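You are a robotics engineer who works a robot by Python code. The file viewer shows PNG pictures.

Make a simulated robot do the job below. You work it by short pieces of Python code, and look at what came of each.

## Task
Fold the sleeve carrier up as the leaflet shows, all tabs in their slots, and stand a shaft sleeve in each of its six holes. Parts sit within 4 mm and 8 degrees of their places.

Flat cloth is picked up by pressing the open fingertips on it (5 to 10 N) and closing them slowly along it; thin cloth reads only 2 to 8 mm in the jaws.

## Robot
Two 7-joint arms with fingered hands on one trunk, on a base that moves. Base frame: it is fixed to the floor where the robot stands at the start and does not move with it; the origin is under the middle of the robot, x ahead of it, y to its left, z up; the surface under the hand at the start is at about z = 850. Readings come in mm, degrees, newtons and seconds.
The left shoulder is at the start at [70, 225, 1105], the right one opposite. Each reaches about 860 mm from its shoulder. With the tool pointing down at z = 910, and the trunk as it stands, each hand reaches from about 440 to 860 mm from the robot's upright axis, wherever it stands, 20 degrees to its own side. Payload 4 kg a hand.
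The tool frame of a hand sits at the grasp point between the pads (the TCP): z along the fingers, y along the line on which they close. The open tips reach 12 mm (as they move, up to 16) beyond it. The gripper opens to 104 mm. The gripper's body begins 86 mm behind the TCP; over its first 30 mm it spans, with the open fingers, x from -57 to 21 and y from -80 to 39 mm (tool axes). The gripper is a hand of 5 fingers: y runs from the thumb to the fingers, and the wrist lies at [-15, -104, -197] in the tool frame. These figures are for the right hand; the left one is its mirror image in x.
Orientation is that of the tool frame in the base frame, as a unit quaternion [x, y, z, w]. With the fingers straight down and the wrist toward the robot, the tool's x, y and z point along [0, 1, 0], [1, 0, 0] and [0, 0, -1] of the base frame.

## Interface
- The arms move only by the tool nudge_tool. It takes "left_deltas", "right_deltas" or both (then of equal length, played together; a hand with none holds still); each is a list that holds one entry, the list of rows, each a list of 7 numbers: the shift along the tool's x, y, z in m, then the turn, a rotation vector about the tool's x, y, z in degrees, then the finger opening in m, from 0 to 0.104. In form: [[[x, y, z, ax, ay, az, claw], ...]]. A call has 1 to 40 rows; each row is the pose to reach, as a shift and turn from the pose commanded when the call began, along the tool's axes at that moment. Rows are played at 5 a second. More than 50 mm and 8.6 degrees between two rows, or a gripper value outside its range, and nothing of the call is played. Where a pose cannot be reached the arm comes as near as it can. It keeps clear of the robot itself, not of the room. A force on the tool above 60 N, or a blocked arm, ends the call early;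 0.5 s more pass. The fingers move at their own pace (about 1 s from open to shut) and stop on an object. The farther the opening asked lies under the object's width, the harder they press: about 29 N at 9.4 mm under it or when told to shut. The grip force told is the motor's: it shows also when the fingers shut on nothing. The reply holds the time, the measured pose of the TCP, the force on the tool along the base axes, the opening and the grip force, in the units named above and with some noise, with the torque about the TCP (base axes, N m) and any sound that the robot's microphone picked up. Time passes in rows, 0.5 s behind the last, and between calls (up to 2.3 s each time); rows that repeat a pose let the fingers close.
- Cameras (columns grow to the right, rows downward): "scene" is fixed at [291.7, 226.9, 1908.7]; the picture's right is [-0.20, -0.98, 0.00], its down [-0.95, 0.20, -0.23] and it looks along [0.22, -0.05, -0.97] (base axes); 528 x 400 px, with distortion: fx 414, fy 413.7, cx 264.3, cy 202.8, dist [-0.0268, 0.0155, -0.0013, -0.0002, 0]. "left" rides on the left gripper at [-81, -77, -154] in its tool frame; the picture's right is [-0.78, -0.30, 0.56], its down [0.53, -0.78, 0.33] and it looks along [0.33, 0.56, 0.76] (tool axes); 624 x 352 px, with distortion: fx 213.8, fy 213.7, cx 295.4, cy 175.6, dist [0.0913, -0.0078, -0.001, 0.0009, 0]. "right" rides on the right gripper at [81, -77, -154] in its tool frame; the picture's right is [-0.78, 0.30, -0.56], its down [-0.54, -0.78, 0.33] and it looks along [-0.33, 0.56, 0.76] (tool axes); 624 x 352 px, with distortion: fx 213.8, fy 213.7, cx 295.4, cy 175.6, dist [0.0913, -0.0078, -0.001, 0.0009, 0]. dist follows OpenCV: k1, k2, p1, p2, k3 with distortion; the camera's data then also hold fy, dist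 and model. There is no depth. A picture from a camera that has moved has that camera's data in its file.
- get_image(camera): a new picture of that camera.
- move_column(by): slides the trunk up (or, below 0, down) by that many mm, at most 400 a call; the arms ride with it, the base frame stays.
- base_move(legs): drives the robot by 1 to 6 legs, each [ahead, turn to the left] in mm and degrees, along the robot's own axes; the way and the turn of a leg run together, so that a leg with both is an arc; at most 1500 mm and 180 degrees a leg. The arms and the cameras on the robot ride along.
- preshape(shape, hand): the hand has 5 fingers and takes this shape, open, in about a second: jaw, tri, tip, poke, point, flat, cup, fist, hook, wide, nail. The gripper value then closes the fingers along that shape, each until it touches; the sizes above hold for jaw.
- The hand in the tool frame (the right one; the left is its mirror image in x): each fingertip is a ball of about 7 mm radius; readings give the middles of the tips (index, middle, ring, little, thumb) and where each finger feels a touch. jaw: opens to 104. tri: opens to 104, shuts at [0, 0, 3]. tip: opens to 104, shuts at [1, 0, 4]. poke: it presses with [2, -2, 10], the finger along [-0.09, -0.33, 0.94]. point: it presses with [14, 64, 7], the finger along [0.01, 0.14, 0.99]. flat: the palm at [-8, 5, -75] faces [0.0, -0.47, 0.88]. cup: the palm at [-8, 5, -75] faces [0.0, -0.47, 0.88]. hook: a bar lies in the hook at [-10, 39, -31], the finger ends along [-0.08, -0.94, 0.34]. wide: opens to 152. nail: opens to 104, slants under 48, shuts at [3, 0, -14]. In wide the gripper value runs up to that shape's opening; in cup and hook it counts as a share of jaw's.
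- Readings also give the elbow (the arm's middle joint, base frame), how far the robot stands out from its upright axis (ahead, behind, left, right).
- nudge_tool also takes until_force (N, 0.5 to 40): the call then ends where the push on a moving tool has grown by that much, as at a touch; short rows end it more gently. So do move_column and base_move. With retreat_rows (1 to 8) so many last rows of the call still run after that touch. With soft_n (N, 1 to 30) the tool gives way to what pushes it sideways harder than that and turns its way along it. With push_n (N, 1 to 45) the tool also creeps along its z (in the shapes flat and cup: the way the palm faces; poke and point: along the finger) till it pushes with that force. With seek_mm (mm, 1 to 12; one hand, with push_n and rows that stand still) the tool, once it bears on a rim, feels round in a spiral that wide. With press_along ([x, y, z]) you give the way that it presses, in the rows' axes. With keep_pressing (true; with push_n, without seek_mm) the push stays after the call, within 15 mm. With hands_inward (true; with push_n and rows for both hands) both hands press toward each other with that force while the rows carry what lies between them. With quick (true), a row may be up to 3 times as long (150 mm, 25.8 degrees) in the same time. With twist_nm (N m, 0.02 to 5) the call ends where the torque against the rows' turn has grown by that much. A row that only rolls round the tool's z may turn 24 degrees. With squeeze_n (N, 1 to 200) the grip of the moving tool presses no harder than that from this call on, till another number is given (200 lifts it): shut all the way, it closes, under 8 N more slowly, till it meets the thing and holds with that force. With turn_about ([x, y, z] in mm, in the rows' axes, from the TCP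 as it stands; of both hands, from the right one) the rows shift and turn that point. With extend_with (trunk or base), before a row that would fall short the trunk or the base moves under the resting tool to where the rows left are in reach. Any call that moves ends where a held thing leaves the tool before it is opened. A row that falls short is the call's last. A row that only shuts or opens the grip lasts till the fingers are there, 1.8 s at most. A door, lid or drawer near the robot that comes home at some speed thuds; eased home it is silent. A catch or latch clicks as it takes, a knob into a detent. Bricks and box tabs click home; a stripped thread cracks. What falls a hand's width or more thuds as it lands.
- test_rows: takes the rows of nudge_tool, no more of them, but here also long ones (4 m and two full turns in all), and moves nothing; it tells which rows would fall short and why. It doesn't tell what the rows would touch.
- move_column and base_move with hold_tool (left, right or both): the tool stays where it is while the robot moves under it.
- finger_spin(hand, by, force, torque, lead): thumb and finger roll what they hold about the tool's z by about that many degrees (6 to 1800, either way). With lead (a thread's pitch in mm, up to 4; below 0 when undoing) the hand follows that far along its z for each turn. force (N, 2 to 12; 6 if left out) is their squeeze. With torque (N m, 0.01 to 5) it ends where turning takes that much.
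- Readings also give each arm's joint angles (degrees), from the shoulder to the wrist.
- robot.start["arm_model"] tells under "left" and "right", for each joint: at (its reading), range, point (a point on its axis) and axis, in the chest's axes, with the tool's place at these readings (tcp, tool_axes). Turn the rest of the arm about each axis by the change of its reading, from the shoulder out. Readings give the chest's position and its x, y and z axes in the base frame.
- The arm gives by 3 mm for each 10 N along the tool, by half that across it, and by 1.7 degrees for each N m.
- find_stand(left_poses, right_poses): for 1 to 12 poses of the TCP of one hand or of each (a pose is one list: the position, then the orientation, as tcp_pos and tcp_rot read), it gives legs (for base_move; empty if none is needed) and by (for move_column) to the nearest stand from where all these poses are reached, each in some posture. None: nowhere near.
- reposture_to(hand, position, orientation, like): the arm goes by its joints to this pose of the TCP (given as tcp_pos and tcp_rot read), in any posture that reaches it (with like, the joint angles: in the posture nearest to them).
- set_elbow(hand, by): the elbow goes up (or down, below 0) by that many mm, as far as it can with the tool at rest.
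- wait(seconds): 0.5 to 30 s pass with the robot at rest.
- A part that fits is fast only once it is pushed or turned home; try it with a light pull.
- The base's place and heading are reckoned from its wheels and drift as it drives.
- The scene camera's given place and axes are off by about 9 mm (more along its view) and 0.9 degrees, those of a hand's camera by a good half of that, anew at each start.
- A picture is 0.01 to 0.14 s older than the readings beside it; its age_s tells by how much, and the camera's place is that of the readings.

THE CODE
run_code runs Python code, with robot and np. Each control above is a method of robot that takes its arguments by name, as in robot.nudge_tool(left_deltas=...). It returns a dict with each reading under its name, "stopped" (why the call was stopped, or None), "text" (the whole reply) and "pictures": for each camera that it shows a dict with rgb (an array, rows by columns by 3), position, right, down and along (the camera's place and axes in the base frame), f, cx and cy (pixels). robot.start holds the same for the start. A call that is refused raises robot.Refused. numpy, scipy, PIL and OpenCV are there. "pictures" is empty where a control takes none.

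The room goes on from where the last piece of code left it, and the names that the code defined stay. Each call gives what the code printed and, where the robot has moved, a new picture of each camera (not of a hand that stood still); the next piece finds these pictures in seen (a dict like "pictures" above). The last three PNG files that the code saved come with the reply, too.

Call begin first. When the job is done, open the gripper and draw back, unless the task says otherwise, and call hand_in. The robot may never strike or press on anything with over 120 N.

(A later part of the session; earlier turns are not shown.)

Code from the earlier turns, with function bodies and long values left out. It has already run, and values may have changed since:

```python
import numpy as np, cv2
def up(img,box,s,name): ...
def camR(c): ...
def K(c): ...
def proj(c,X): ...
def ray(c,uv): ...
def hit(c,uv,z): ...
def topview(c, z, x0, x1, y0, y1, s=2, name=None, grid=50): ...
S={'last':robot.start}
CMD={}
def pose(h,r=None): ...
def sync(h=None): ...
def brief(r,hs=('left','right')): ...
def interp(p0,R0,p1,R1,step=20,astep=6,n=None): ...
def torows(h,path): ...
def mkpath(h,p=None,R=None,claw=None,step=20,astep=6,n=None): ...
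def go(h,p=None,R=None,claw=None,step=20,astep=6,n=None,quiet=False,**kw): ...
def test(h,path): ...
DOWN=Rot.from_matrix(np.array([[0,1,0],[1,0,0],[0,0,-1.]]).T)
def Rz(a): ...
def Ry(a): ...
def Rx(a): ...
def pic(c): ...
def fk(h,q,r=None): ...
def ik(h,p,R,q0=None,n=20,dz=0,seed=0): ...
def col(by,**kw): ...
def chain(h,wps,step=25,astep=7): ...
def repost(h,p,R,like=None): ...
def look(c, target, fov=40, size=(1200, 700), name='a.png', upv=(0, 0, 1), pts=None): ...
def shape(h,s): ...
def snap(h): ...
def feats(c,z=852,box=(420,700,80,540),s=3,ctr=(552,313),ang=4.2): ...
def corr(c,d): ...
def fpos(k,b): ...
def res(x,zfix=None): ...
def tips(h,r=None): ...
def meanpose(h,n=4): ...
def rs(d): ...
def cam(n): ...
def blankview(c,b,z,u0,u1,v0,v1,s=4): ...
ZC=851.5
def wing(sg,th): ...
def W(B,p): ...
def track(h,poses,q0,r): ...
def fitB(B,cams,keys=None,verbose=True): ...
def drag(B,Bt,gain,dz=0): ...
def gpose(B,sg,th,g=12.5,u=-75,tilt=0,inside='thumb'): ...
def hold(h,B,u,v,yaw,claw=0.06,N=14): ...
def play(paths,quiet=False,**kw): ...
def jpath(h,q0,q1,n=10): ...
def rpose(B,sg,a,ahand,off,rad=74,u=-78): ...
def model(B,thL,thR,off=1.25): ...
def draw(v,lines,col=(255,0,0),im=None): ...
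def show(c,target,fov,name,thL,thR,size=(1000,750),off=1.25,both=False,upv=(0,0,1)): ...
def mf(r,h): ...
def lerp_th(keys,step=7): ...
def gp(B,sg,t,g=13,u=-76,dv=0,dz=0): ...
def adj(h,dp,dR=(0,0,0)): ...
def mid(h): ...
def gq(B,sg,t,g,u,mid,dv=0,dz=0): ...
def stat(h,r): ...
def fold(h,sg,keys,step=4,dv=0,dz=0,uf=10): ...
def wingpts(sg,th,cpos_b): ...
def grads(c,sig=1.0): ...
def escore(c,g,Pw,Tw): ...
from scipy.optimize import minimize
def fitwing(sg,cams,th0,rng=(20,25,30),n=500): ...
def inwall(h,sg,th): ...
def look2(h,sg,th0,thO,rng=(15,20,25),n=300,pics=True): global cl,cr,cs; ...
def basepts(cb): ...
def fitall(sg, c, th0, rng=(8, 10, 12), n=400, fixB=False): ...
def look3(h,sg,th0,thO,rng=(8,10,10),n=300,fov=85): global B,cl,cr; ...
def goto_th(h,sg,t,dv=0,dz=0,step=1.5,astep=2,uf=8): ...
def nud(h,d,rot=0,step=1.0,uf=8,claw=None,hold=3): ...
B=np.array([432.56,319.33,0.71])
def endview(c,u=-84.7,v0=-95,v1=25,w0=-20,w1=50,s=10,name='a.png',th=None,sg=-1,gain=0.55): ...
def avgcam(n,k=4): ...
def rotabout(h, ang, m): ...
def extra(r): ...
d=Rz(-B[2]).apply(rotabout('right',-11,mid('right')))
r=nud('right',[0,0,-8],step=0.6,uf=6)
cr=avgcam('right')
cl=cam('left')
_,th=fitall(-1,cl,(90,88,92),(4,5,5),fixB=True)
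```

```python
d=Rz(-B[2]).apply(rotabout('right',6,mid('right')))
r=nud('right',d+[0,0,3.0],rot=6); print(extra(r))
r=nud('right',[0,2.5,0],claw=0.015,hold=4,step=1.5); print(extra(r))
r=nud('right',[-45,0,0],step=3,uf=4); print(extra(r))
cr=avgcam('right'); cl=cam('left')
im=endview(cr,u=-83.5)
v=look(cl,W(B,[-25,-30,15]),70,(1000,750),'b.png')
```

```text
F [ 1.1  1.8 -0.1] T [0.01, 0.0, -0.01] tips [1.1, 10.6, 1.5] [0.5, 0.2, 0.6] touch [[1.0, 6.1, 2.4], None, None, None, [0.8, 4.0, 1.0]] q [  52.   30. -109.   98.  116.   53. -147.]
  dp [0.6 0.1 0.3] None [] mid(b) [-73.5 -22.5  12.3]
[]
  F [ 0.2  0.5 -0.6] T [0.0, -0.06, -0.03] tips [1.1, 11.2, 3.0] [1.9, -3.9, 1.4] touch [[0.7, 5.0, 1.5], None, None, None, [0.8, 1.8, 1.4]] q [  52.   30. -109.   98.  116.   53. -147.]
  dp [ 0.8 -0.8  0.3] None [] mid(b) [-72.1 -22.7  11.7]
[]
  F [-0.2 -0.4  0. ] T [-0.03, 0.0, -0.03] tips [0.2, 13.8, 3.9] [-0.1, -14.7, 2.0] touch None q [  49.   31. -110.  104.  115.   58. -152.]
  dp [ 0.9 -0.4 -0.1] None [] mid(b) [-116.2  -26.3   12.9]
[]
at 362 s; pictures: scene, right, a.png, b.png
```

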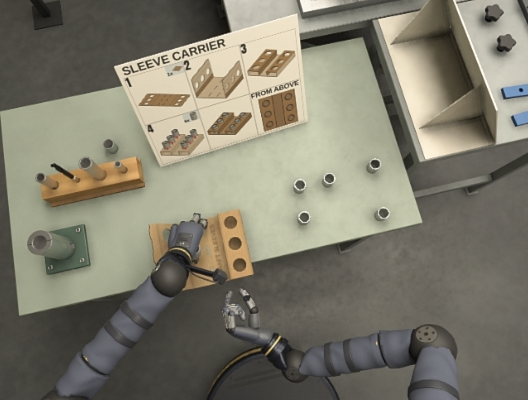

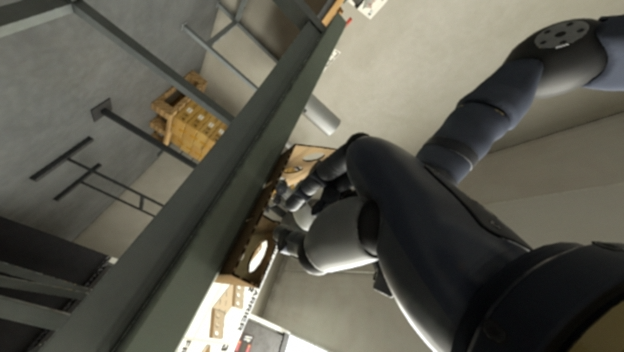

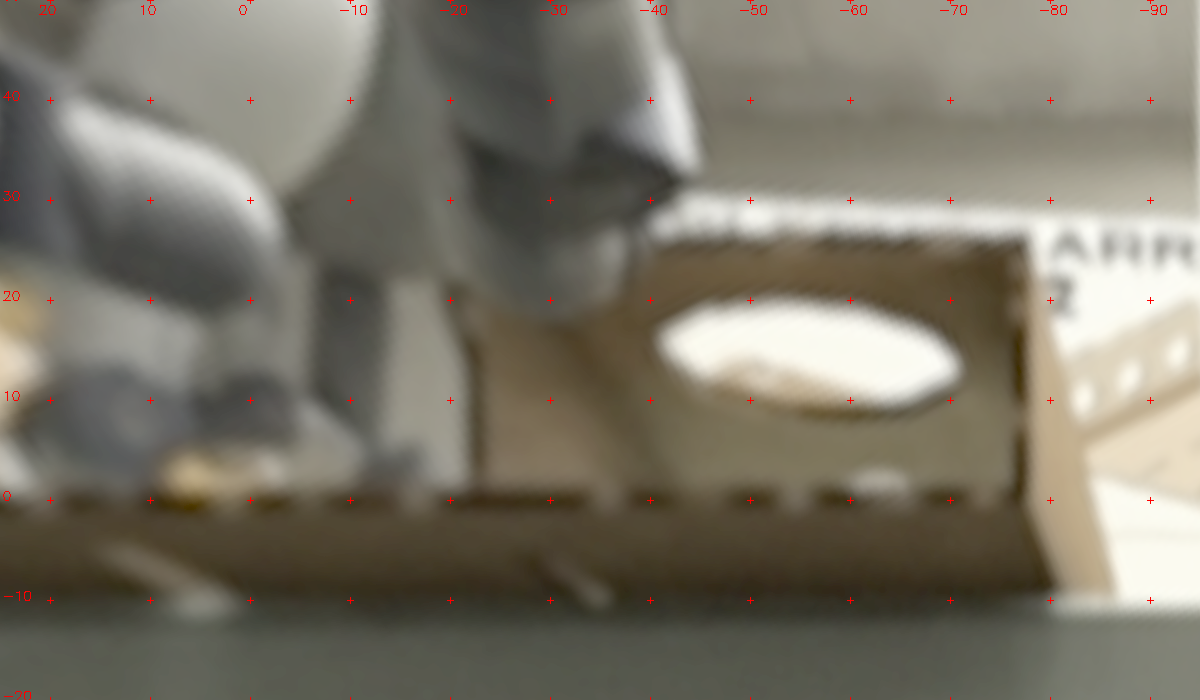

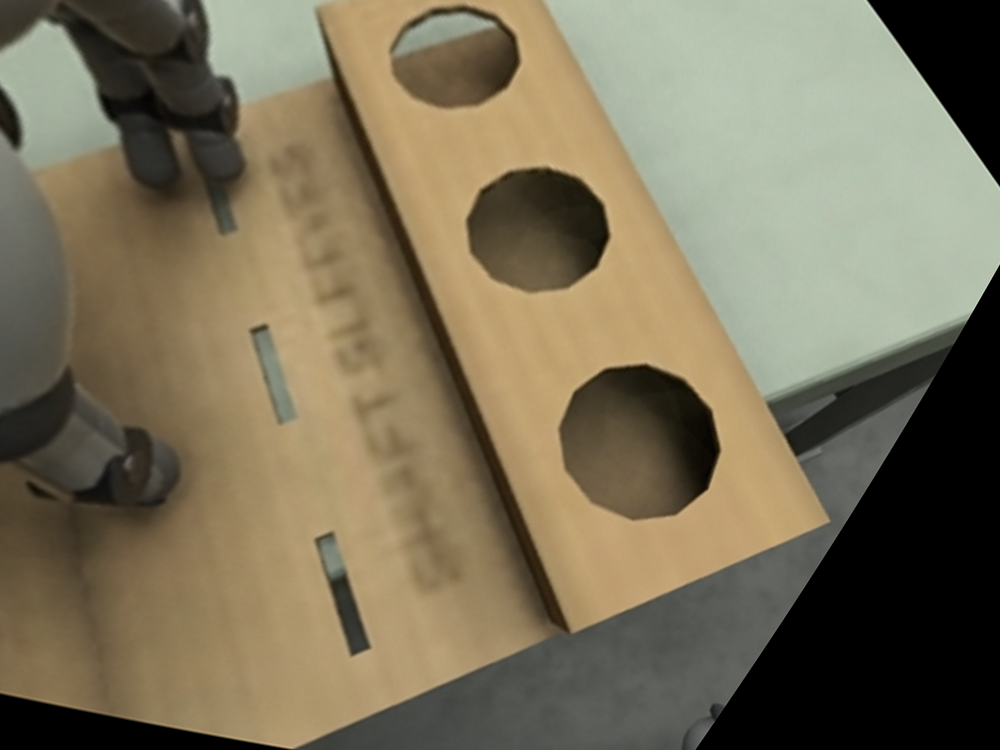

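```python
def lift(h,dz=30):
    tgt=CMD[h][0]+[0,0,dz]
    for i in range(3):
        r=go(h,tgt,step=6,quiet=True)
        if not r['stopped']: break
    return r
r=play({'right':chain('right',[([290,250,900],None),([290,120,980],Rx(30)*CMD['right'][1])])})
lift('left',40)
r=play({'left':chain('left',[([459,370,1010],None),([360,540,1040],Rz(-10)*Ry(-20)*DOWN)])})
q0=np.array(S['last']['right_joint angles'])
pT=np.array([380,120,1060.]);RT=Rz(15)*Ry(-10)*DOWN
qs=ik('right',pT,RT,q0=[60,55,-60,120,45,-65,45],n=1); print(q0,qs[0].round()); jpath('right',q0,qs[0])
```

```text
right p [289.1 120.5 978.8] F [-0.2, 0.9, 0.5] w 16.1 g 0.1 dp [-0.9  0.5 -1.2] dR [-0.4 -0.1 -0. ]
  >> None ['left_still pressing with: 26', 'left_touch: [[-12.0, 44.0, 11.0], [11.3, 39.1, 11.4], -, -, [-3.2, -51.1, 10.7]]', "right joints allow a turn about the tool's z of: [240.0, -50.0]"]
left p [ 357.2  541.1 1025.8] F [0.1, -0.2, 0.2] w 69.9 g 0.0 dp [ -2.8   1.1 -14.2] dR [ 0.3  0.3 -0.2]
  >> None ["left joints allow a turn about the tool's z of: [220.0, -110.0]"]
[  52.4   64.4 -111.5  121.3   85.8   64.  -106.3] [ 79.  56. -75. 121.  51. -68.  54.]
[292. 119. 978.] cam [139.  86. 869.] wrist [ 96.  16. 942.]
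[296. 167. 981.] cam [139. 106. 891.] wrist [125.  24. 962.]
[295. 203. 980.] cam [138. 115. 916.] wrist [151.  31. 985.]
[292. 225. 977.] cam [139. 118. 945.] wrist [ 174.   38. 1010.]
[293. 235. 972.] cam [142. 118. 977.] wrist [ 195.   45. 1038.]
[298. 233. 970.] cam [ 150.  121. 1013.] wrist [ 212.   51. 1068.]
[309. 221. 972.] cam [ 162.  128. 1050.] wrist [ 227.   56. 1100.]
[324. 202. 982.] cam [ 178.  139. 1087.] wrist [ 238.   61. 1133.]
[ 343.  178. 1000.] cam [ 200.  153. 1124.] wrist [ 246.   64. 1167.]
[ 362.  150. 1026.] cam [ 228.  166. 1160.] wrist [ 251.   68. 1201.]
[ 380.  120. 1060.] cam [ 260.  172. 1198.] wrist [ 251.   70. 1236.]
at 370 s; pictures: scene, right, left
```

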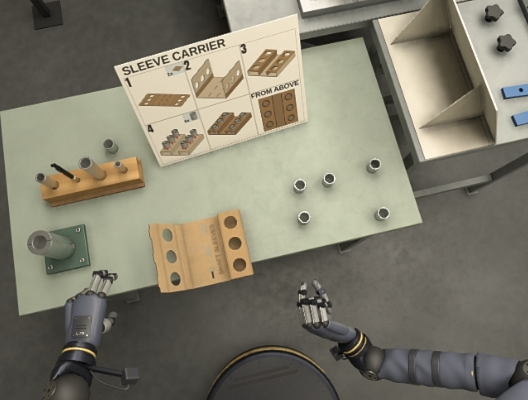

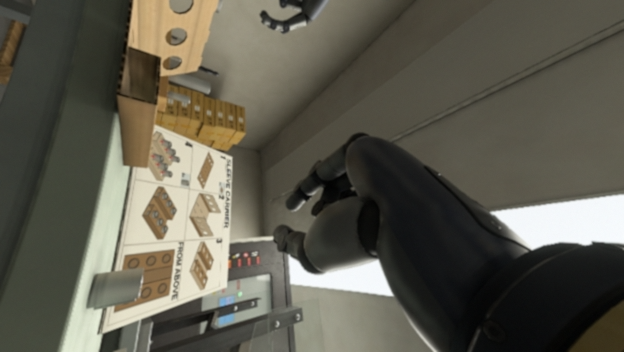

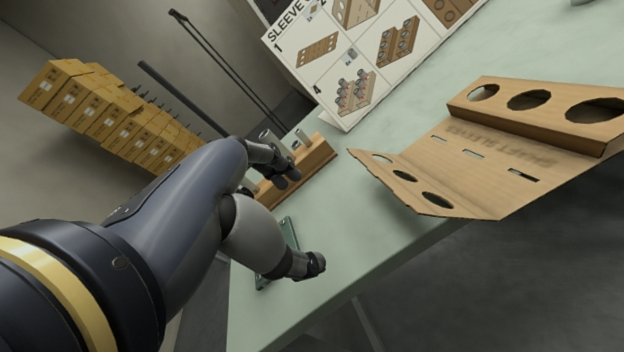

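```python
r=repost('right',pT,RT,qs[0])
sync('left')
shape('left','tip'); go('left',claw=0.03,n=3,quiet=True)
q0=np.array(S['last']['left_joint angles']); pT=np.array([290,500,975.]); RT=gpose(B,1,(60,0,0))[1]
qs=ik('left',pT,RT,q0=[5.6,28.6,-52.1,126.5,127.2,98.1,9.1],n=1); print(q0,qs[0].round()); jpath('left',q0,qs[0])
```

```text
right p [ 379.8  119.  1059.3] F [0.4, 0.1, 0.4] w 16.1 g 0.0 dp [0. 0. 0.] dR [0. 0. 0.]
[79.5, 56.9, -76.3, 121.3, 50.6, -67.0, 54.7] [99.6, -200.9, 1197.2] [-172.0, 288.3, 1229.5]
left tip 97.3 [[-0.2, 58.4, 1.7], [9.2, -2.9, -43.0], [24.9, -6.1, -54.9], [35.9, -8.8, -62.4], [0.0, -58.9, 2.3]]
[ 53.8  70.6 -60.4 128.2  33.2 -54.9  56.9] [-12.   7. -30. 128. 118.  75.  -7.]
[ 358.  542. 1025.] cam [ 221.  483. 1144.] wrist [ 198.  584. 1176.]
[ 329.  440. 1013.] cam [ 190.  448. 1143.] wrist [ 198.  557. 1151.]
[ 293.  356. 1030.] cam [ 163.  428. 1149.] wrist [ 193.  530. 1128.]
[ 262.  299. 1070.] cam [ 143.  419. 1157.] wrist [ 185.  505. 1107.]
[ 247.  273. 1121.] cam [ 131.  418. 1164.] wrist [ 175.  483. 1089.]
[ 250.  280. 1168.] cam [ 125.  423. 1166.] wrist [ 163.  462. 1072.]
[ 270.  313. 1193.] cam [ 123.  430. 1163.] wrist [ 150.  445. 1058.]
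[ 297.  364. 1186.] cam [ 126.  439. 1153.] wrist [ 136.  430. 1046.]
[ 318.  420. 1143.] cam [ 130.  450. 1138.] wrist [ 122.  417. 1034.]
[ 319.  469. 1068.] cam [ 135.  461. 1115.] wrist [ 108.  407. 1024.]
[290. 500. 975.] cam [ 136.  472. 1084.] wrist [  94.  400. 1014.]
at 378 s; pictures: scene, right, left
```

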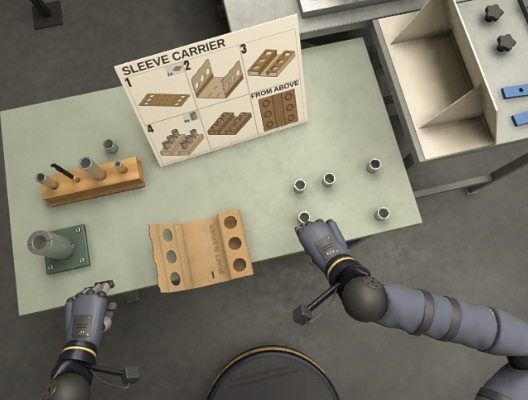

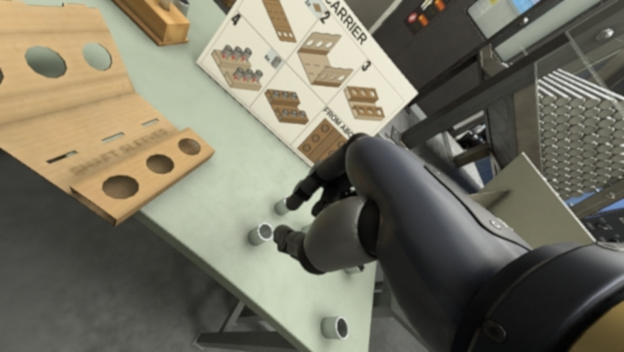

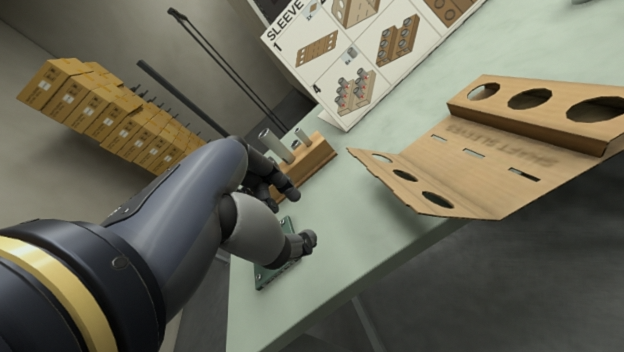

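```python
go('right',[380,50,1060],quiet=True)
r=repost('left',pT,RT,qs[0])
p=W(B,[25,-7,0])
r=play({'right':chain('right',[([p[0],p[1]-40,1000],Rz(B[2]+5)*DOWN,0.07),([p[0],p[1],930],None)])})
robot.wait(seconds=0.5)
cr=avgcam('right')
Bn,thL=fitall(1,cr,(54,0,0),(10,6,6)); print(Bn,B)
B=Bn
show(cr,W(B,[-10,30,20]),95,'a.png',thL,(90,90,90))
cs=avgcam('scene')
```

```text
left p [288.4 500.3 974.8] F [-0.2, -1.0, -0.9] w 26.9 g 0.1 dp [0. 0. 0.] dR [0. 0. 0.]
[21.2, 35.8, -67.1, 128.9, 138.6, 110.7, 19.2] [-0.0, 690.5, 972.5] [-172.0, 286.7, 1228.3]
right p [458.  313.5 930. ] F [0.3, 0.5, -0.2] w 68.0 g 0.1 dp [0.4 0.9 0. ] dR [-0.4 -0.1 -0.3]
  >> None ["right joints allow a turn about the tool's z of: [80.0, -100.0]"]
right dB [1.49 1.38 0.11] [(-124.0, [51.3, 4.9, -9.1]), (-124.0, [51.3, 5.0, -9.2]), (-124.0, [51.5, 4.7, -8.8])]
[434.03007575 320.73079776   0.82187993] [432.56 319.33   0.71]
at 387 s; pictures: scene, right, left, a.png
```

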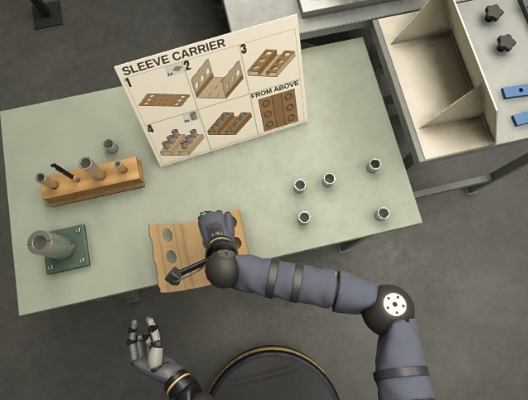

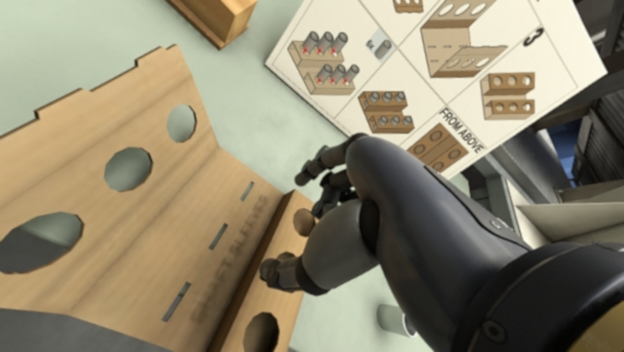

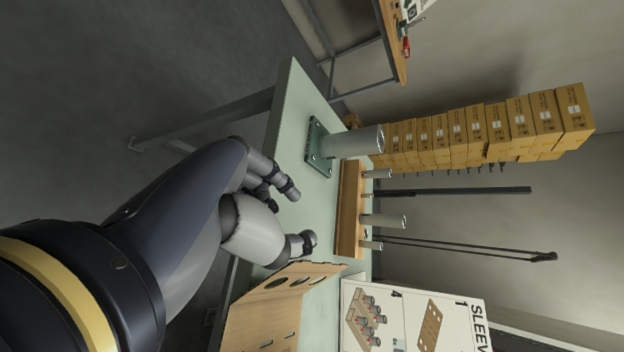

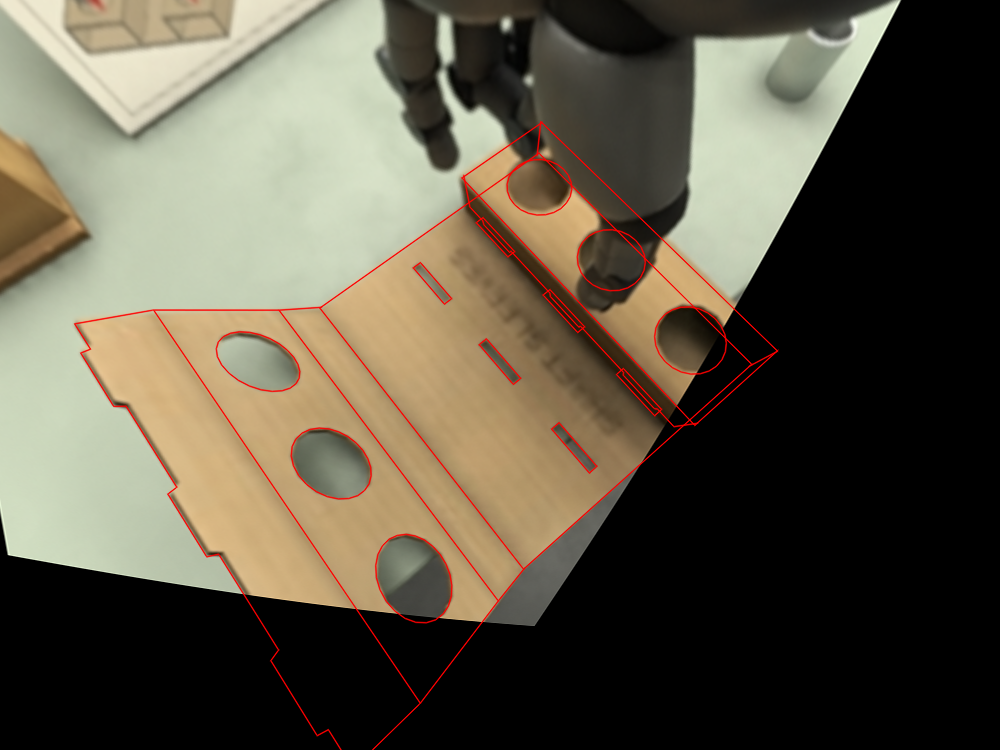

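```python
B=np.array([433.6,320.3,0.8])
p=W(B,[25,-6,0]); go('right',[p[0],p[1],880],step=4,until_force=3)
r=hold('right',B,25,-6,4,claw=0.07,N=24)
p,R=rpose(B,1,53,60,0,u=-115)
r=play({'left':chain('left',[(p,R,0.022)],step=15)})
p,R=rpose(B,1,53,60,0)
r=go('left',p,R,step=4,until_force=3); print(r['left_fingertips'],r['left_joint angles'])
assert not r['stopped']
```

```text
right p [459.2 314.9 879.1] F [0.7, -0.5, 0.1] w 68.0 g 0.0 dp [ 0.5  0.3 -0.9] dR [-0.2 -0.  -0.4]
  >> None ["right joints allow a turn about the tool's z of: [70.0, -100.0]"]
right p [458.6 316.1 863.9] F [-0.2, -1.2, 23.4] w 62.9 g 1.1 dp [0. 0. 0.] dR [0. 0. 0.]
  >> None ['left_mean force: [0.07, 0.02, 0.02]', 'right_mean force: [-0.44, -1.76, 20.43]', 'right_still pressing with: 24', 'right_touch: [[1.7, 40.6, 11.6], -, -, -, [2.6, -45.0, 10.8]]', "right joints allow a turn about the tool's z of: [70.0, -90.0]"]
left p [319.4 438.9 911. ] F [-0.3, 0.5, 0.1] w 21.4 g 0.1 dp [ 2.5 -2.1  0.4] dR [-0.2 -0.1 -0.1]
  >> None ['right_still pressing with: 24', 'right_touch: [[3.3, 40.2, 11.6], -, -, -, [2.4, -45.5, 11.2]]', "left joints allow a turn about the tool's z of: [230.0, -60.0]"]
left p [356.  441.9 910.3] F [-0.2, -0.3, 0.0] w 21.4 g 0.0 dp [ 2.1  0.4 -0.3] dR [-0.1 -0.1 -0. ]
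  >> None ['right_still pressing with: 24', 'right_touch: [[3.4, 41.5, 11.9], -, -, -, [3.2, -47.3, 10.1]]', "left joints allow a turn about the tool's z of: [230.0, -60.0]"]
[[-0.8, 17.6, 4.2], [9.3, -4.3, -47.2], [24.9, -6.1, -54.9], [35.2, -8.1, -62.1], [0.5, -18.8, 3.1]] [16.1, 17.8, -57.0, 104.8, 130.6, 94.6, 17.8]
at 401 s; pictures: scene, right, left
```

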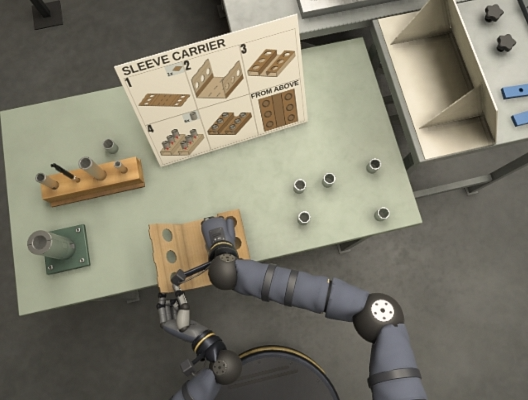

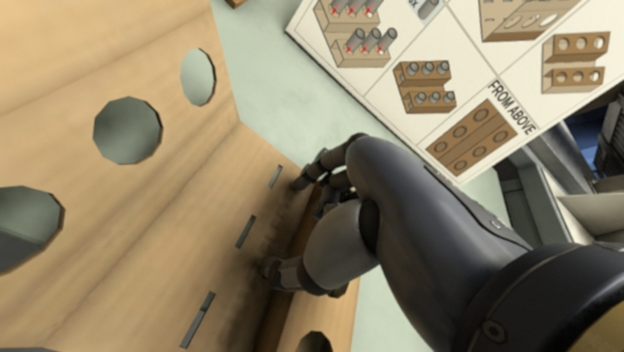

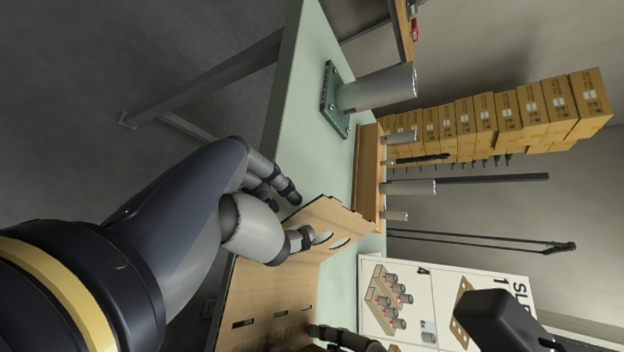

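```python
adj('left',(2.2,-0.6,0),(-0.15,-0.1,0))
for a0,a1 in ((50,90),(90,112)):
    path=[rpose(B,1,a,15+a*0.8,9.5)+(0.022,) for a in np.arange(a0+2,a1+1,2.)]
    r=play({'left':path+[path[-1]]*3},until_force=6); print(r['left_joint angles'])
    assert not r['stopped']
G=14.0;UG=-77.0
p,R=gp(B,1,(90,14,2,0),g=G,u=UG)
r=go('left',p,R,step=3,until_force=6)
r=play({'left':[(p,R,0.0)]*6}); print(r['left_fingertips'],r['left_ft_torque'])
cl=cam('left'); cr=cam('right'); cs=cam('scene')
th=fitwing(1,[cl,cr],(88,12,0),(10,10,10),200); inwall('left',1,th)
show(cl,W(B,[-75,55,70]),50,'a.png',th,(90,90,90))
show(cr,W(B,[-10,55,50]),90,'b.png',th,(90,90,90))
```

```text
left p [354.  386.8 926. ] F [1.2, 2.1, 1.4] w 21.5 g 0.0 dp [-0.7 -0.7  0.5] dR [ 0.2 -0.1 -0.2]
  >> None ['left_mean force: [-0.31, 2.59, 1.18]', 'left_touch: [[1.0, 12.6, 4.3], -, -, -, -]', 'right_mean force: [-1.34, -2.05, 23.19]', 'right_still pressing with: 24', 'right_touch: [[2.4, 41.6, 11.9], -, -, -, [3.4, -46.7, 11.3]]', "left joints allow a turn about the tool's z of: [200.0, -90.0]"]
[19.5, 9.8, -64.6, 92.6, 113.0, 100.6, 0.1]
left p [354.4 361.7 917.6] F [0.1, 2.2, 3.1] w 19.2 g 0.0 dp [-0.6  1.2  1. ] dR [ 0.2 -0.   0. ]
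  >> None ['left_mean force: [0.36, 2.02, 2.57]', 'left_touch: [[1.6, 11.7, 3.9], -, -, -, -]', 'right_mean force: [-1.58, -1.4, 23.05]', 'right_still pressing with: 24', 'right_touch: [[3.3, 41.0, 12.1], -, -, -, [3.0, -46.1, 11.1]]', "left joints allow a turn about the tool's z of: [180.0, -120.0]"]
[22.3, 7.0, -70.5, 82.6, 105.9, 103.1, -8.1]
left p [355.5 380.2 946.7] F [0.2, -0.4, 0.3] w 21.9 g 0.2 dp [-0.3  0.5  1.9] dR [-0.2  0.1 -0.1]
  >> None ['right_still pressing with: 24', 'right_touch: [[2.7, 41.2, 12.2], -, -, -, [4.0, -47.0, 10.9]]', "left joints allow a turn about the tool's z of: [180.0, -110.0]"]
left p [356.  380.1 946.6] F [1.1, -0.6, 0.3] w 0.2 g 29.4 dp [0.2 0.4 1.8] dR [-0.3  0.1  0.1]
  >> None ['left_mean force: [0.73, -0.33, 0.09]', 'left_touch: [[-2.0, 3.5, 4.8], -, -, -, [-0.4, -0.8, 1.9]]', 'right_mean force: [-1.97, -1.55, 23.53]', 'right_still pressing with: 24', 'right_touch: [[3.1, 40.7, 12.1], -, -, -, [3.4, -47.2, 11.0]]', "left joints allow a turn about the tool's z of: [180.0, -110.0]"]
[[-1.9, 5.4, 4.3], [9.5, -2.8, -58.4], [24.1, -5.7, -64.3], [37.1, -6.0, -70.0], [-0.2, -4.7, 2.0]] [-0.03, 0.02, 0.06]
[(-261.0, [92.3, 11.2, -2.9]), (-261.0, [92.1, 11.4, -3.1]), (-261.0, [92.7, 8.6, 3.8])]
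index/thumb (u,g,n): [[-72.5, 17.8, -5.1], [-74.8, 15.2, 4.8]] hand phi 105.7 wall phi 100.6
at 415 s; pictures: scene, left, a.png, b.png
```

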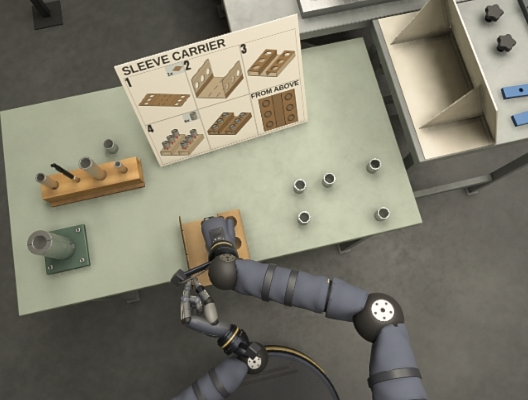

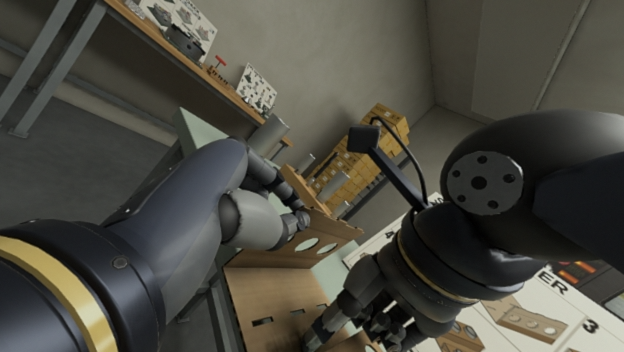

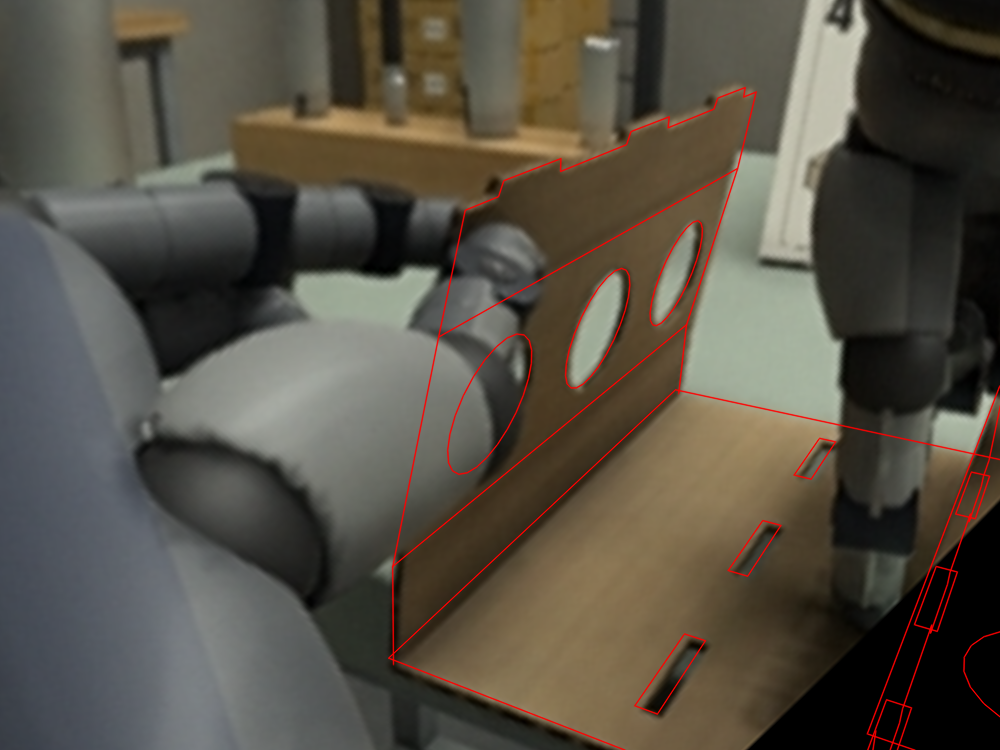

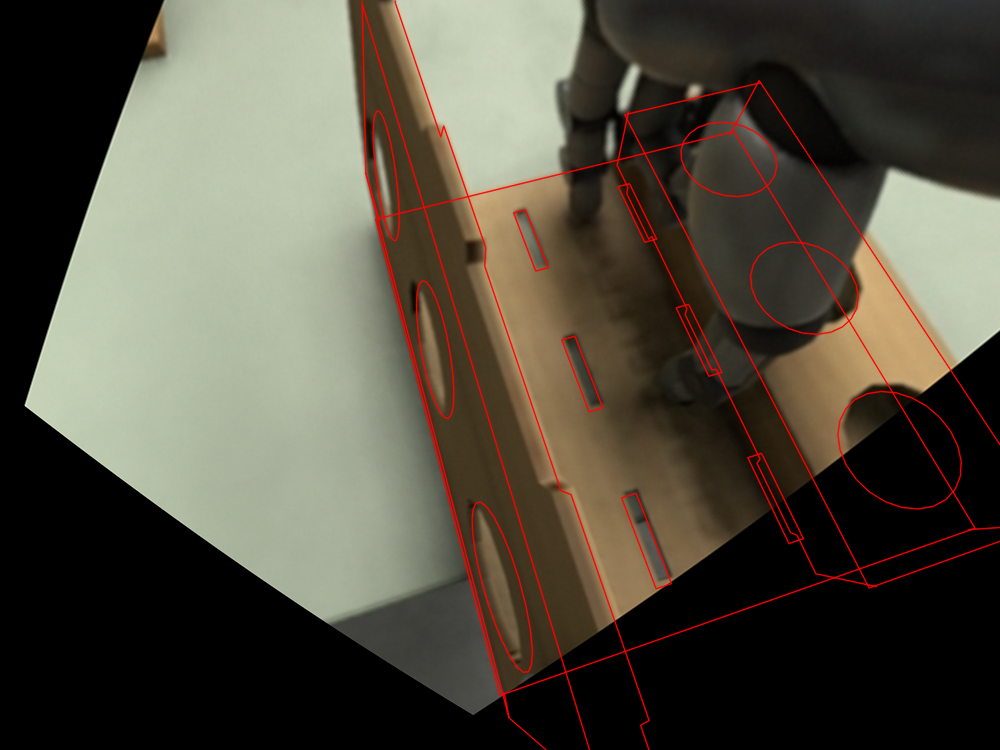

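```python
p,R=CMD['left']; d=Rz(B[2]).apply(wing(1,(90,14,0))[3])
r=play({'left':[(p,R,0.012)]*6},quiet=True); print(r['left_fingertips'][0],r['left_fingertips'][4],r.get('left_touch'))
r=go('left',p-3*d+[0.8,0,0],step=1,quiet=True)
r=play({'left':[CMD['left']+(0.0,)]*6}); print(r['left_fingertips'][0],r['left_fingertips'][4])
cl=cam('left'); cr=cam('right')
th=fitwing(1,[cl,cr],(90,10,0),(10,10,10),200); inwall('left',1,th)
```

```text
[-1.5, 12.4, 3.8] [-0.9, -14.7, 3.2] None
left p [357.4 381.  942.9] F [0.8, -1.3, -0.4] w 0.0 g 29.3 dp [0.8 0.6 1. ] dR [-0.2 -0.   0.1]
  >> None ['left_mean force: [0.34, -0.17, 0.16]', 'left_touch: [[-1.7, 0.2, 4.1], -, -, -, [-0.4, -3.1, 2.0]]', 'right_mean force: [-1.97, -1.64, 23.46]', 'right_still pressing with: 24', 'right_touch: [[2.4, 41.2, 12.6], -, -, -, [3.1, -46.3, 10.9]]', "left joints allow a turn about the tool's z of: [180.0, -110.0]"]
[-1.8, 4.5, 4.4] [0.2, -6.9, 1.6]
[(-260.0, [98.0, 4.8, 1.5]), (-259.0, [90.1, 17.0, -4.2]), (-259.0, [90.1, 17.0, -4.0])]
index/thumb (u,g,n): [[-71.0, 13.1, -7.1], [-73.7, 10.8, 4.2]] hand phi 105.8 wall phi 104.2
at 420 s; pictures: scene, left
```

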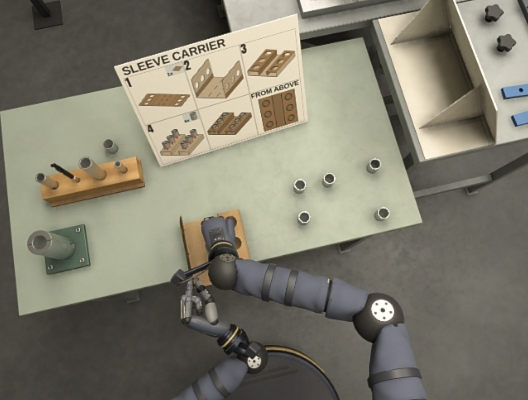

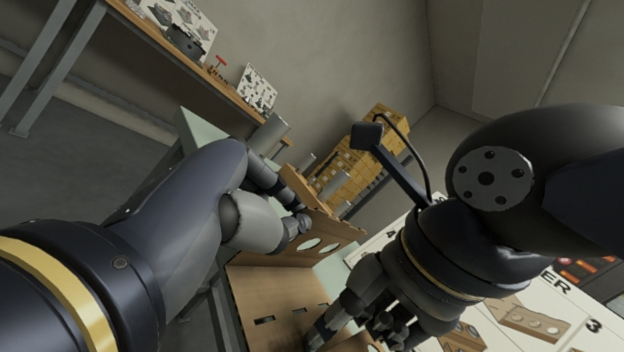

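```python
adj('left',(0.2,0.4,1.2))
MID=mid('left'); G=12.8; UG=-75.6
r=fold('left',1,[(94,8,2,2),(88,20,18,25)],step=2.5,uf=9)
r=fold('left',1,[(88,20,18,25),(84,28,45,28)],step=2.5,uf=9)
th=look2('left',1,(88,22,32),(90,90,90))
```

```text
F [-0.1 -0.4  0.1] T [-0.1, 0.0, 0.06] tips [-1.8, 4.5, 4.4] [-3.9, -8.4, 2.8] touch [[-3.7, 1.5, 3.9], None, None, None, [-1.0, -4.2, 3.4]] q [ 23.  18. -74.  84.  86.  94. -40.]
  dp [-1.8 -0.2 -0.8] dR [-0.4 -0.3 -0.2] None []
  F [ 1.4 -2.1  2.2] T [-0.13, -0.04, 0.06] tips [-1.3, 5.0, 4.5] [-3.9, -7.0, 2.0] touch [[-3.1, 1.8, 4.1], None, None, None, [-1.5, -3.3, 1.1]] q [ 27.  26. -81.  87.  80.  83. -63.]
  dp [-0.4 -2.5  0.2] dR [-0.1 -0.2 -0.4] None []
[(-366.0, [93.4, 21.3, 31.4]), (-366.0, [93.6, 21.1, 31.0]), (-366.0, [93.5, 21.2, 31.2])]
index/thumb (u,g,n): [[-71.6, 14.2, -5.3], [-74.1, 8.7, 5.7]] hand phi 184.9 wall phi 146.1
at 429 s; pictures: scene, left, a.png, b.png
```

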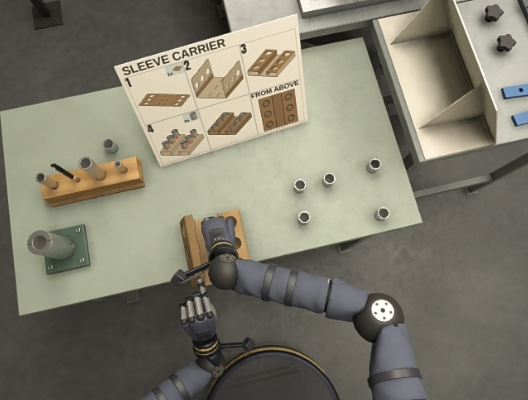

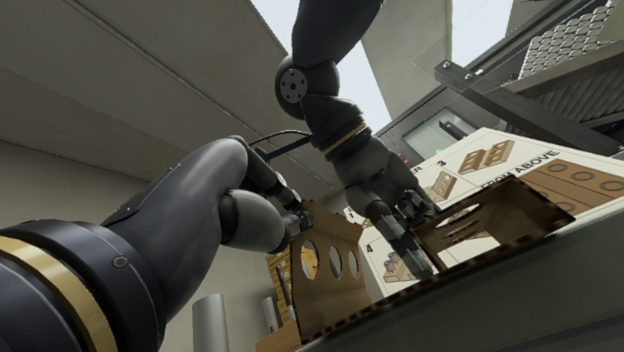

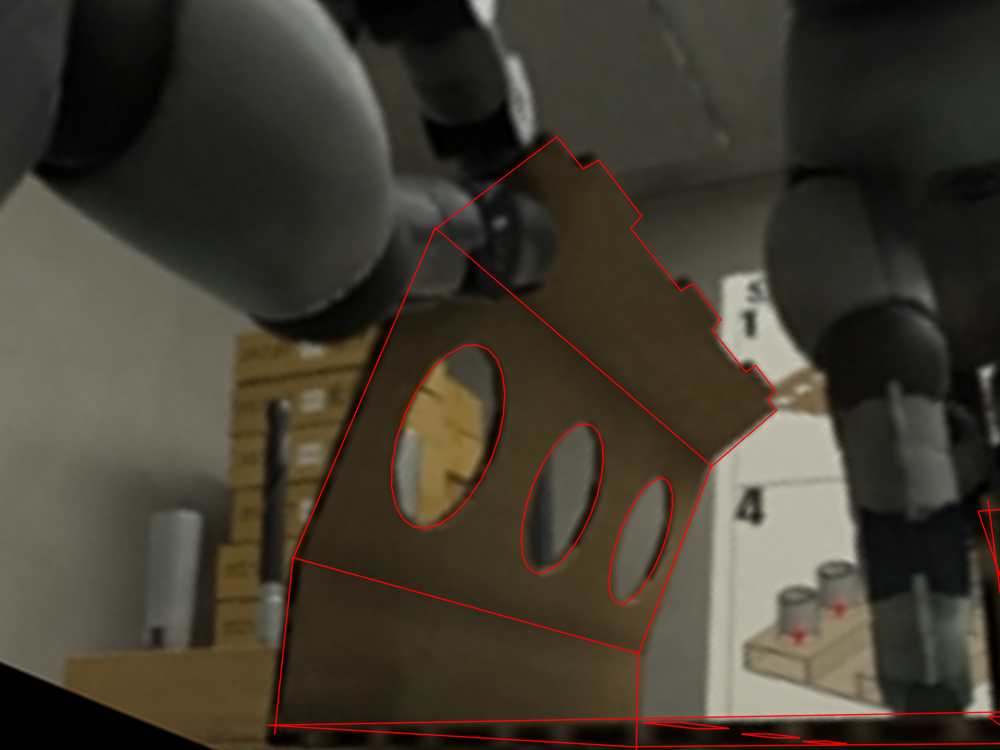

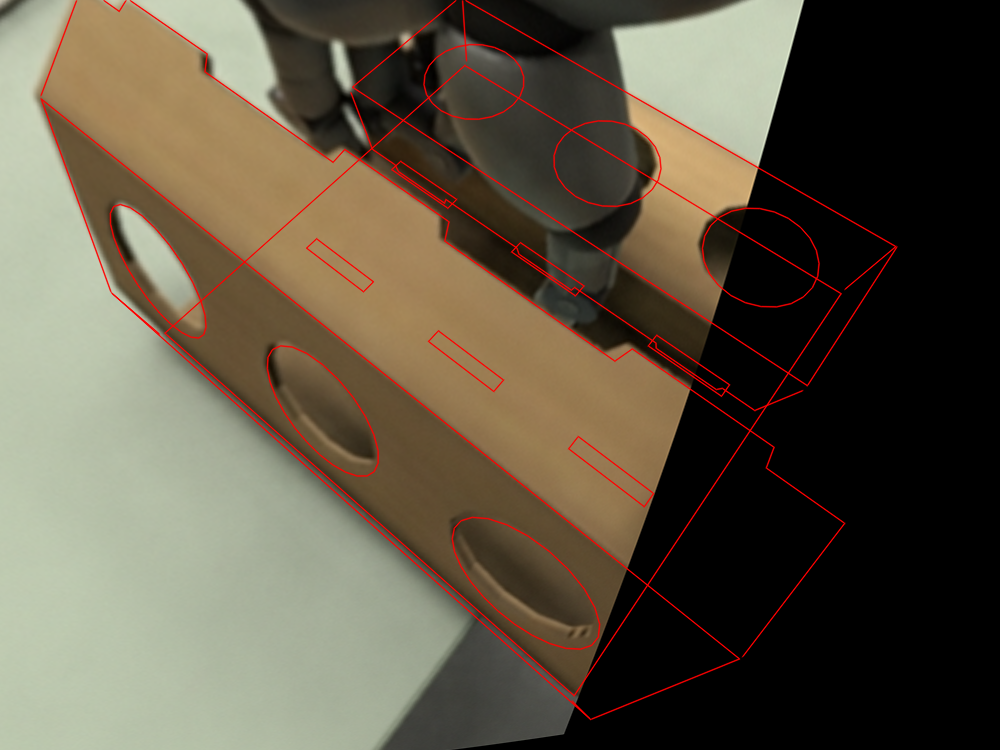

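```python
MID=mid('left'); G=12.0; UG=-75.4
r=fold('left',1,[(84,28,45,28),(83,30,70,28)],step=2.5,uf=8)
r=fold('left',1,[(83,30,70,28),(82,32,92,24)],step=2.5,uf=8)
th=look2('left',1,(85,28,85),(90,90,90))
```

```text
F [ 0.9 -1.6  0.3] T [-0.19, -0.09, 0.01] tips [-2.0, 4.2, 3.8] [-0.3, -7.4, 2.2] touch [[-3.0, 1.6, 3.5], None, None, None, [0.5, -4.1, 2.0]] q [ 30.  34. -84.  92.  78.  70. -82.]
  dp [-1.8 -0.2 -0.9] dR [-0.  -0.1 -0.1] None []
  F [ 2.9 -4.6 -0.2] T [-0.36, -0.13, -0.02] tips [-2.0, 4.2, 3.8] [-2.2, -5.9, 1.7] touch [[-2.9, 2.8, 4.2], None, None, None, [1.3, -6.9, 0.6]] q [ 33.  39. -86.  98.  81.  59. -97.]
  dp [ 0.2 -2.  -0.5] dR [-0.5 -0.3 -0.4] None []
[(-354.0, [90.7, 23.4, 93.1]), (-353.0, [89.0, 25.7, 91.8]), (-352.0, [88.8, 26.2, 91.1])]
index/thumb (u,g,n): [[-71.5, 12.0, -3.8], [-73.5, 8.4, 5.6]] hand phi 229.5 wall phi 207.3
at 435 s; pictures: scene, left, a.png, b.png
```

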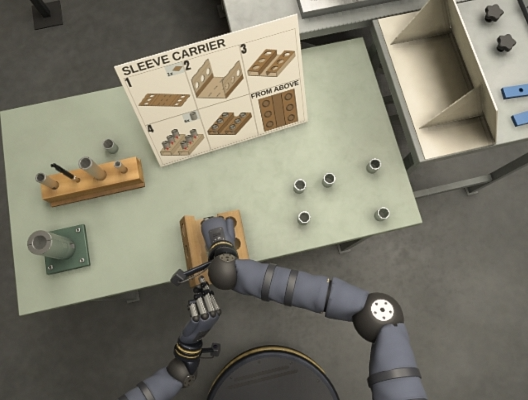

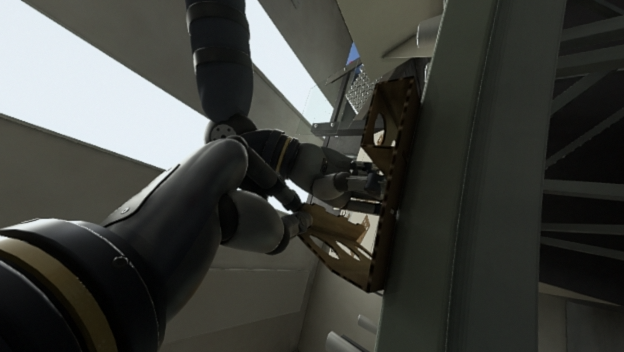

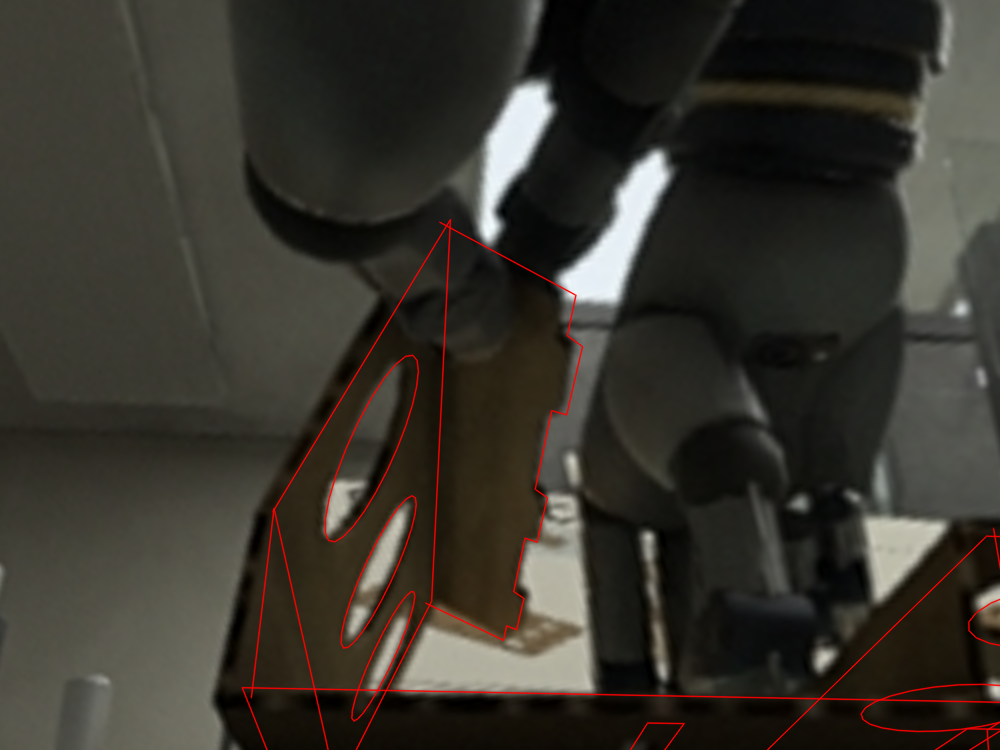

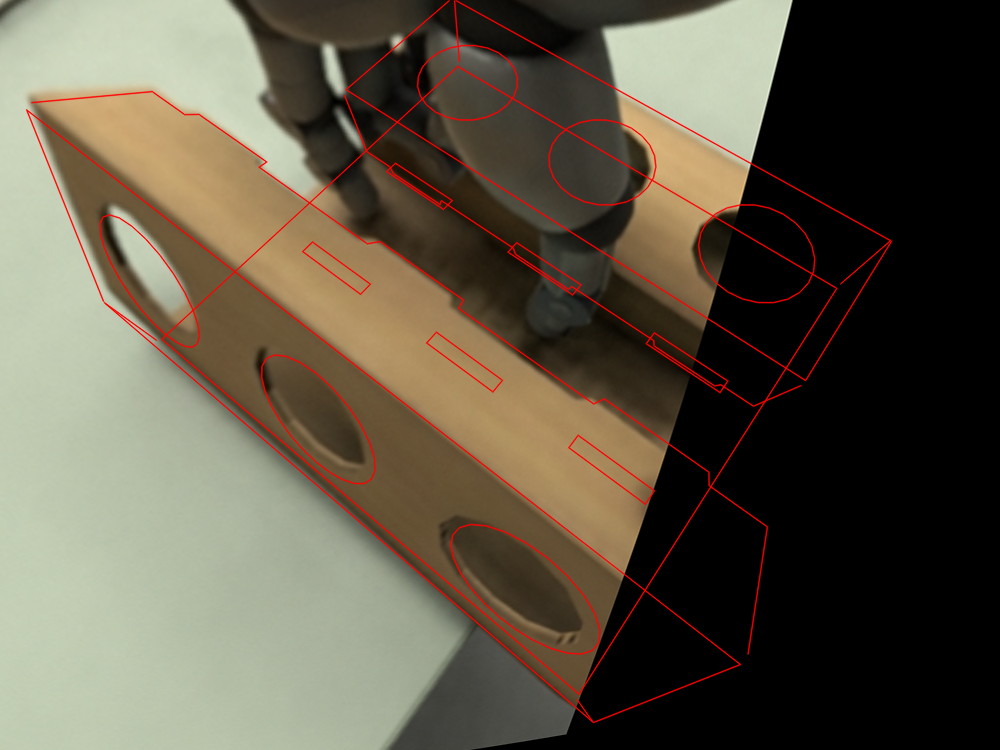

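```python
r=nud('left',[0.8,-2.5,0])
def fitfull(cams,B,thL,thR,free=(0,1,2,3,4,5),starts=12,sig=(2,2,2,4,5,5)):
    x0=np.r_[B,thL,thR].astype(float); free=list(free)
    def sc(z,gs):
        x=x0.copy(); x[free]=z; Rm=Rz(x[2]).as_matrix(); o=np.array([x[0],x[1],ZC]); s=0
        for c,g in zip(cams,gs):
            cb=Rm.T@(c['position']-o); parts=[wingpts(1,x[3:6],cb),wingpts(-1,x[6:9],cb),basepts(cb)]
            s+=escore(c,g,np.vstack([p[0] for p in parts])@Rm.T+o,np.vstack([p[1] for p in parts])@Rm.T)
        return -s
    g2=[grads(c,1.8) for c in cams]; g1=[grads(c,0.8) for c in cams]; rs=np.random.RandomState(1); out=[]; sig=np.array(sig,float)
    for k in range(starts):
        z=x0[free]+(rs.randn(len(free))*sig if k else 0)
        for gs,m in ((g2,1.0),(g1,0.4)): z=minimize(sc,z,args=(gs,),method='Nelder-Mead',options=dict(xatol=.1,fatol=.05,maxfev=350,initial_simplex=z+np.vstack([np.zeros(len(z)),np.diag(sig*m)]))).x
        out.append((sc(z,g1),z))
    out.sort(key=lambda a:a[0])
    for a,z in out[:3]: print(round(float(a)),z.round(1))
    x=x0.copy(); x[free]=out[0][1]; return x[:3],x[3:6],x[6:9]
cl=avgcam('left',3); cr=avgcam('right',3); cs=avgcam('scene',3)
B,th,_=fitfull([cl,cr,cs],B+[0,1.5,-1.5],(90,26,90),(90,90,90)); inwall('left',1,th)
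show(cl,W(B,[-75,20,40]),60,'a.png',th,(90,90,90))
show(cr,W(B,[-10,30,50]),90,'b.png',th,(90,90,90),off=-1.25)
```

```text
F [ 0.5 -2.7 -0.1] T [-0.33, -0.12, 0.02] tips [-2.0, 4.2, 3.8] [-1.4, -7.2, 2.2] touch [[-2.8, 1.1, 3.8], None, None, None, [1.3, -6.2, 1.8]] q [ 33.  38. -86.  97.  81.  59. -97.]
  dp [ 0.  -1.7 -2.4] None [] mid(b) [-71.6  44.7  69.1]
-849 [434.7 321.2  -0.2  89.9  26.8  90.9]
-848 [434.7 321.4  -0.1  90.4  26.1  90.6]
-848 [434.7 321.1  -0.2  88.9  28.2  90. ]
index/thumb (u,g,n): [[-72.6, 14.5, -4.2], [-74.3, 9.7, 6.1]] hand phi 229.6 wall phi 207.5
at 437 s; pictures: scene, a.png, b.png
```

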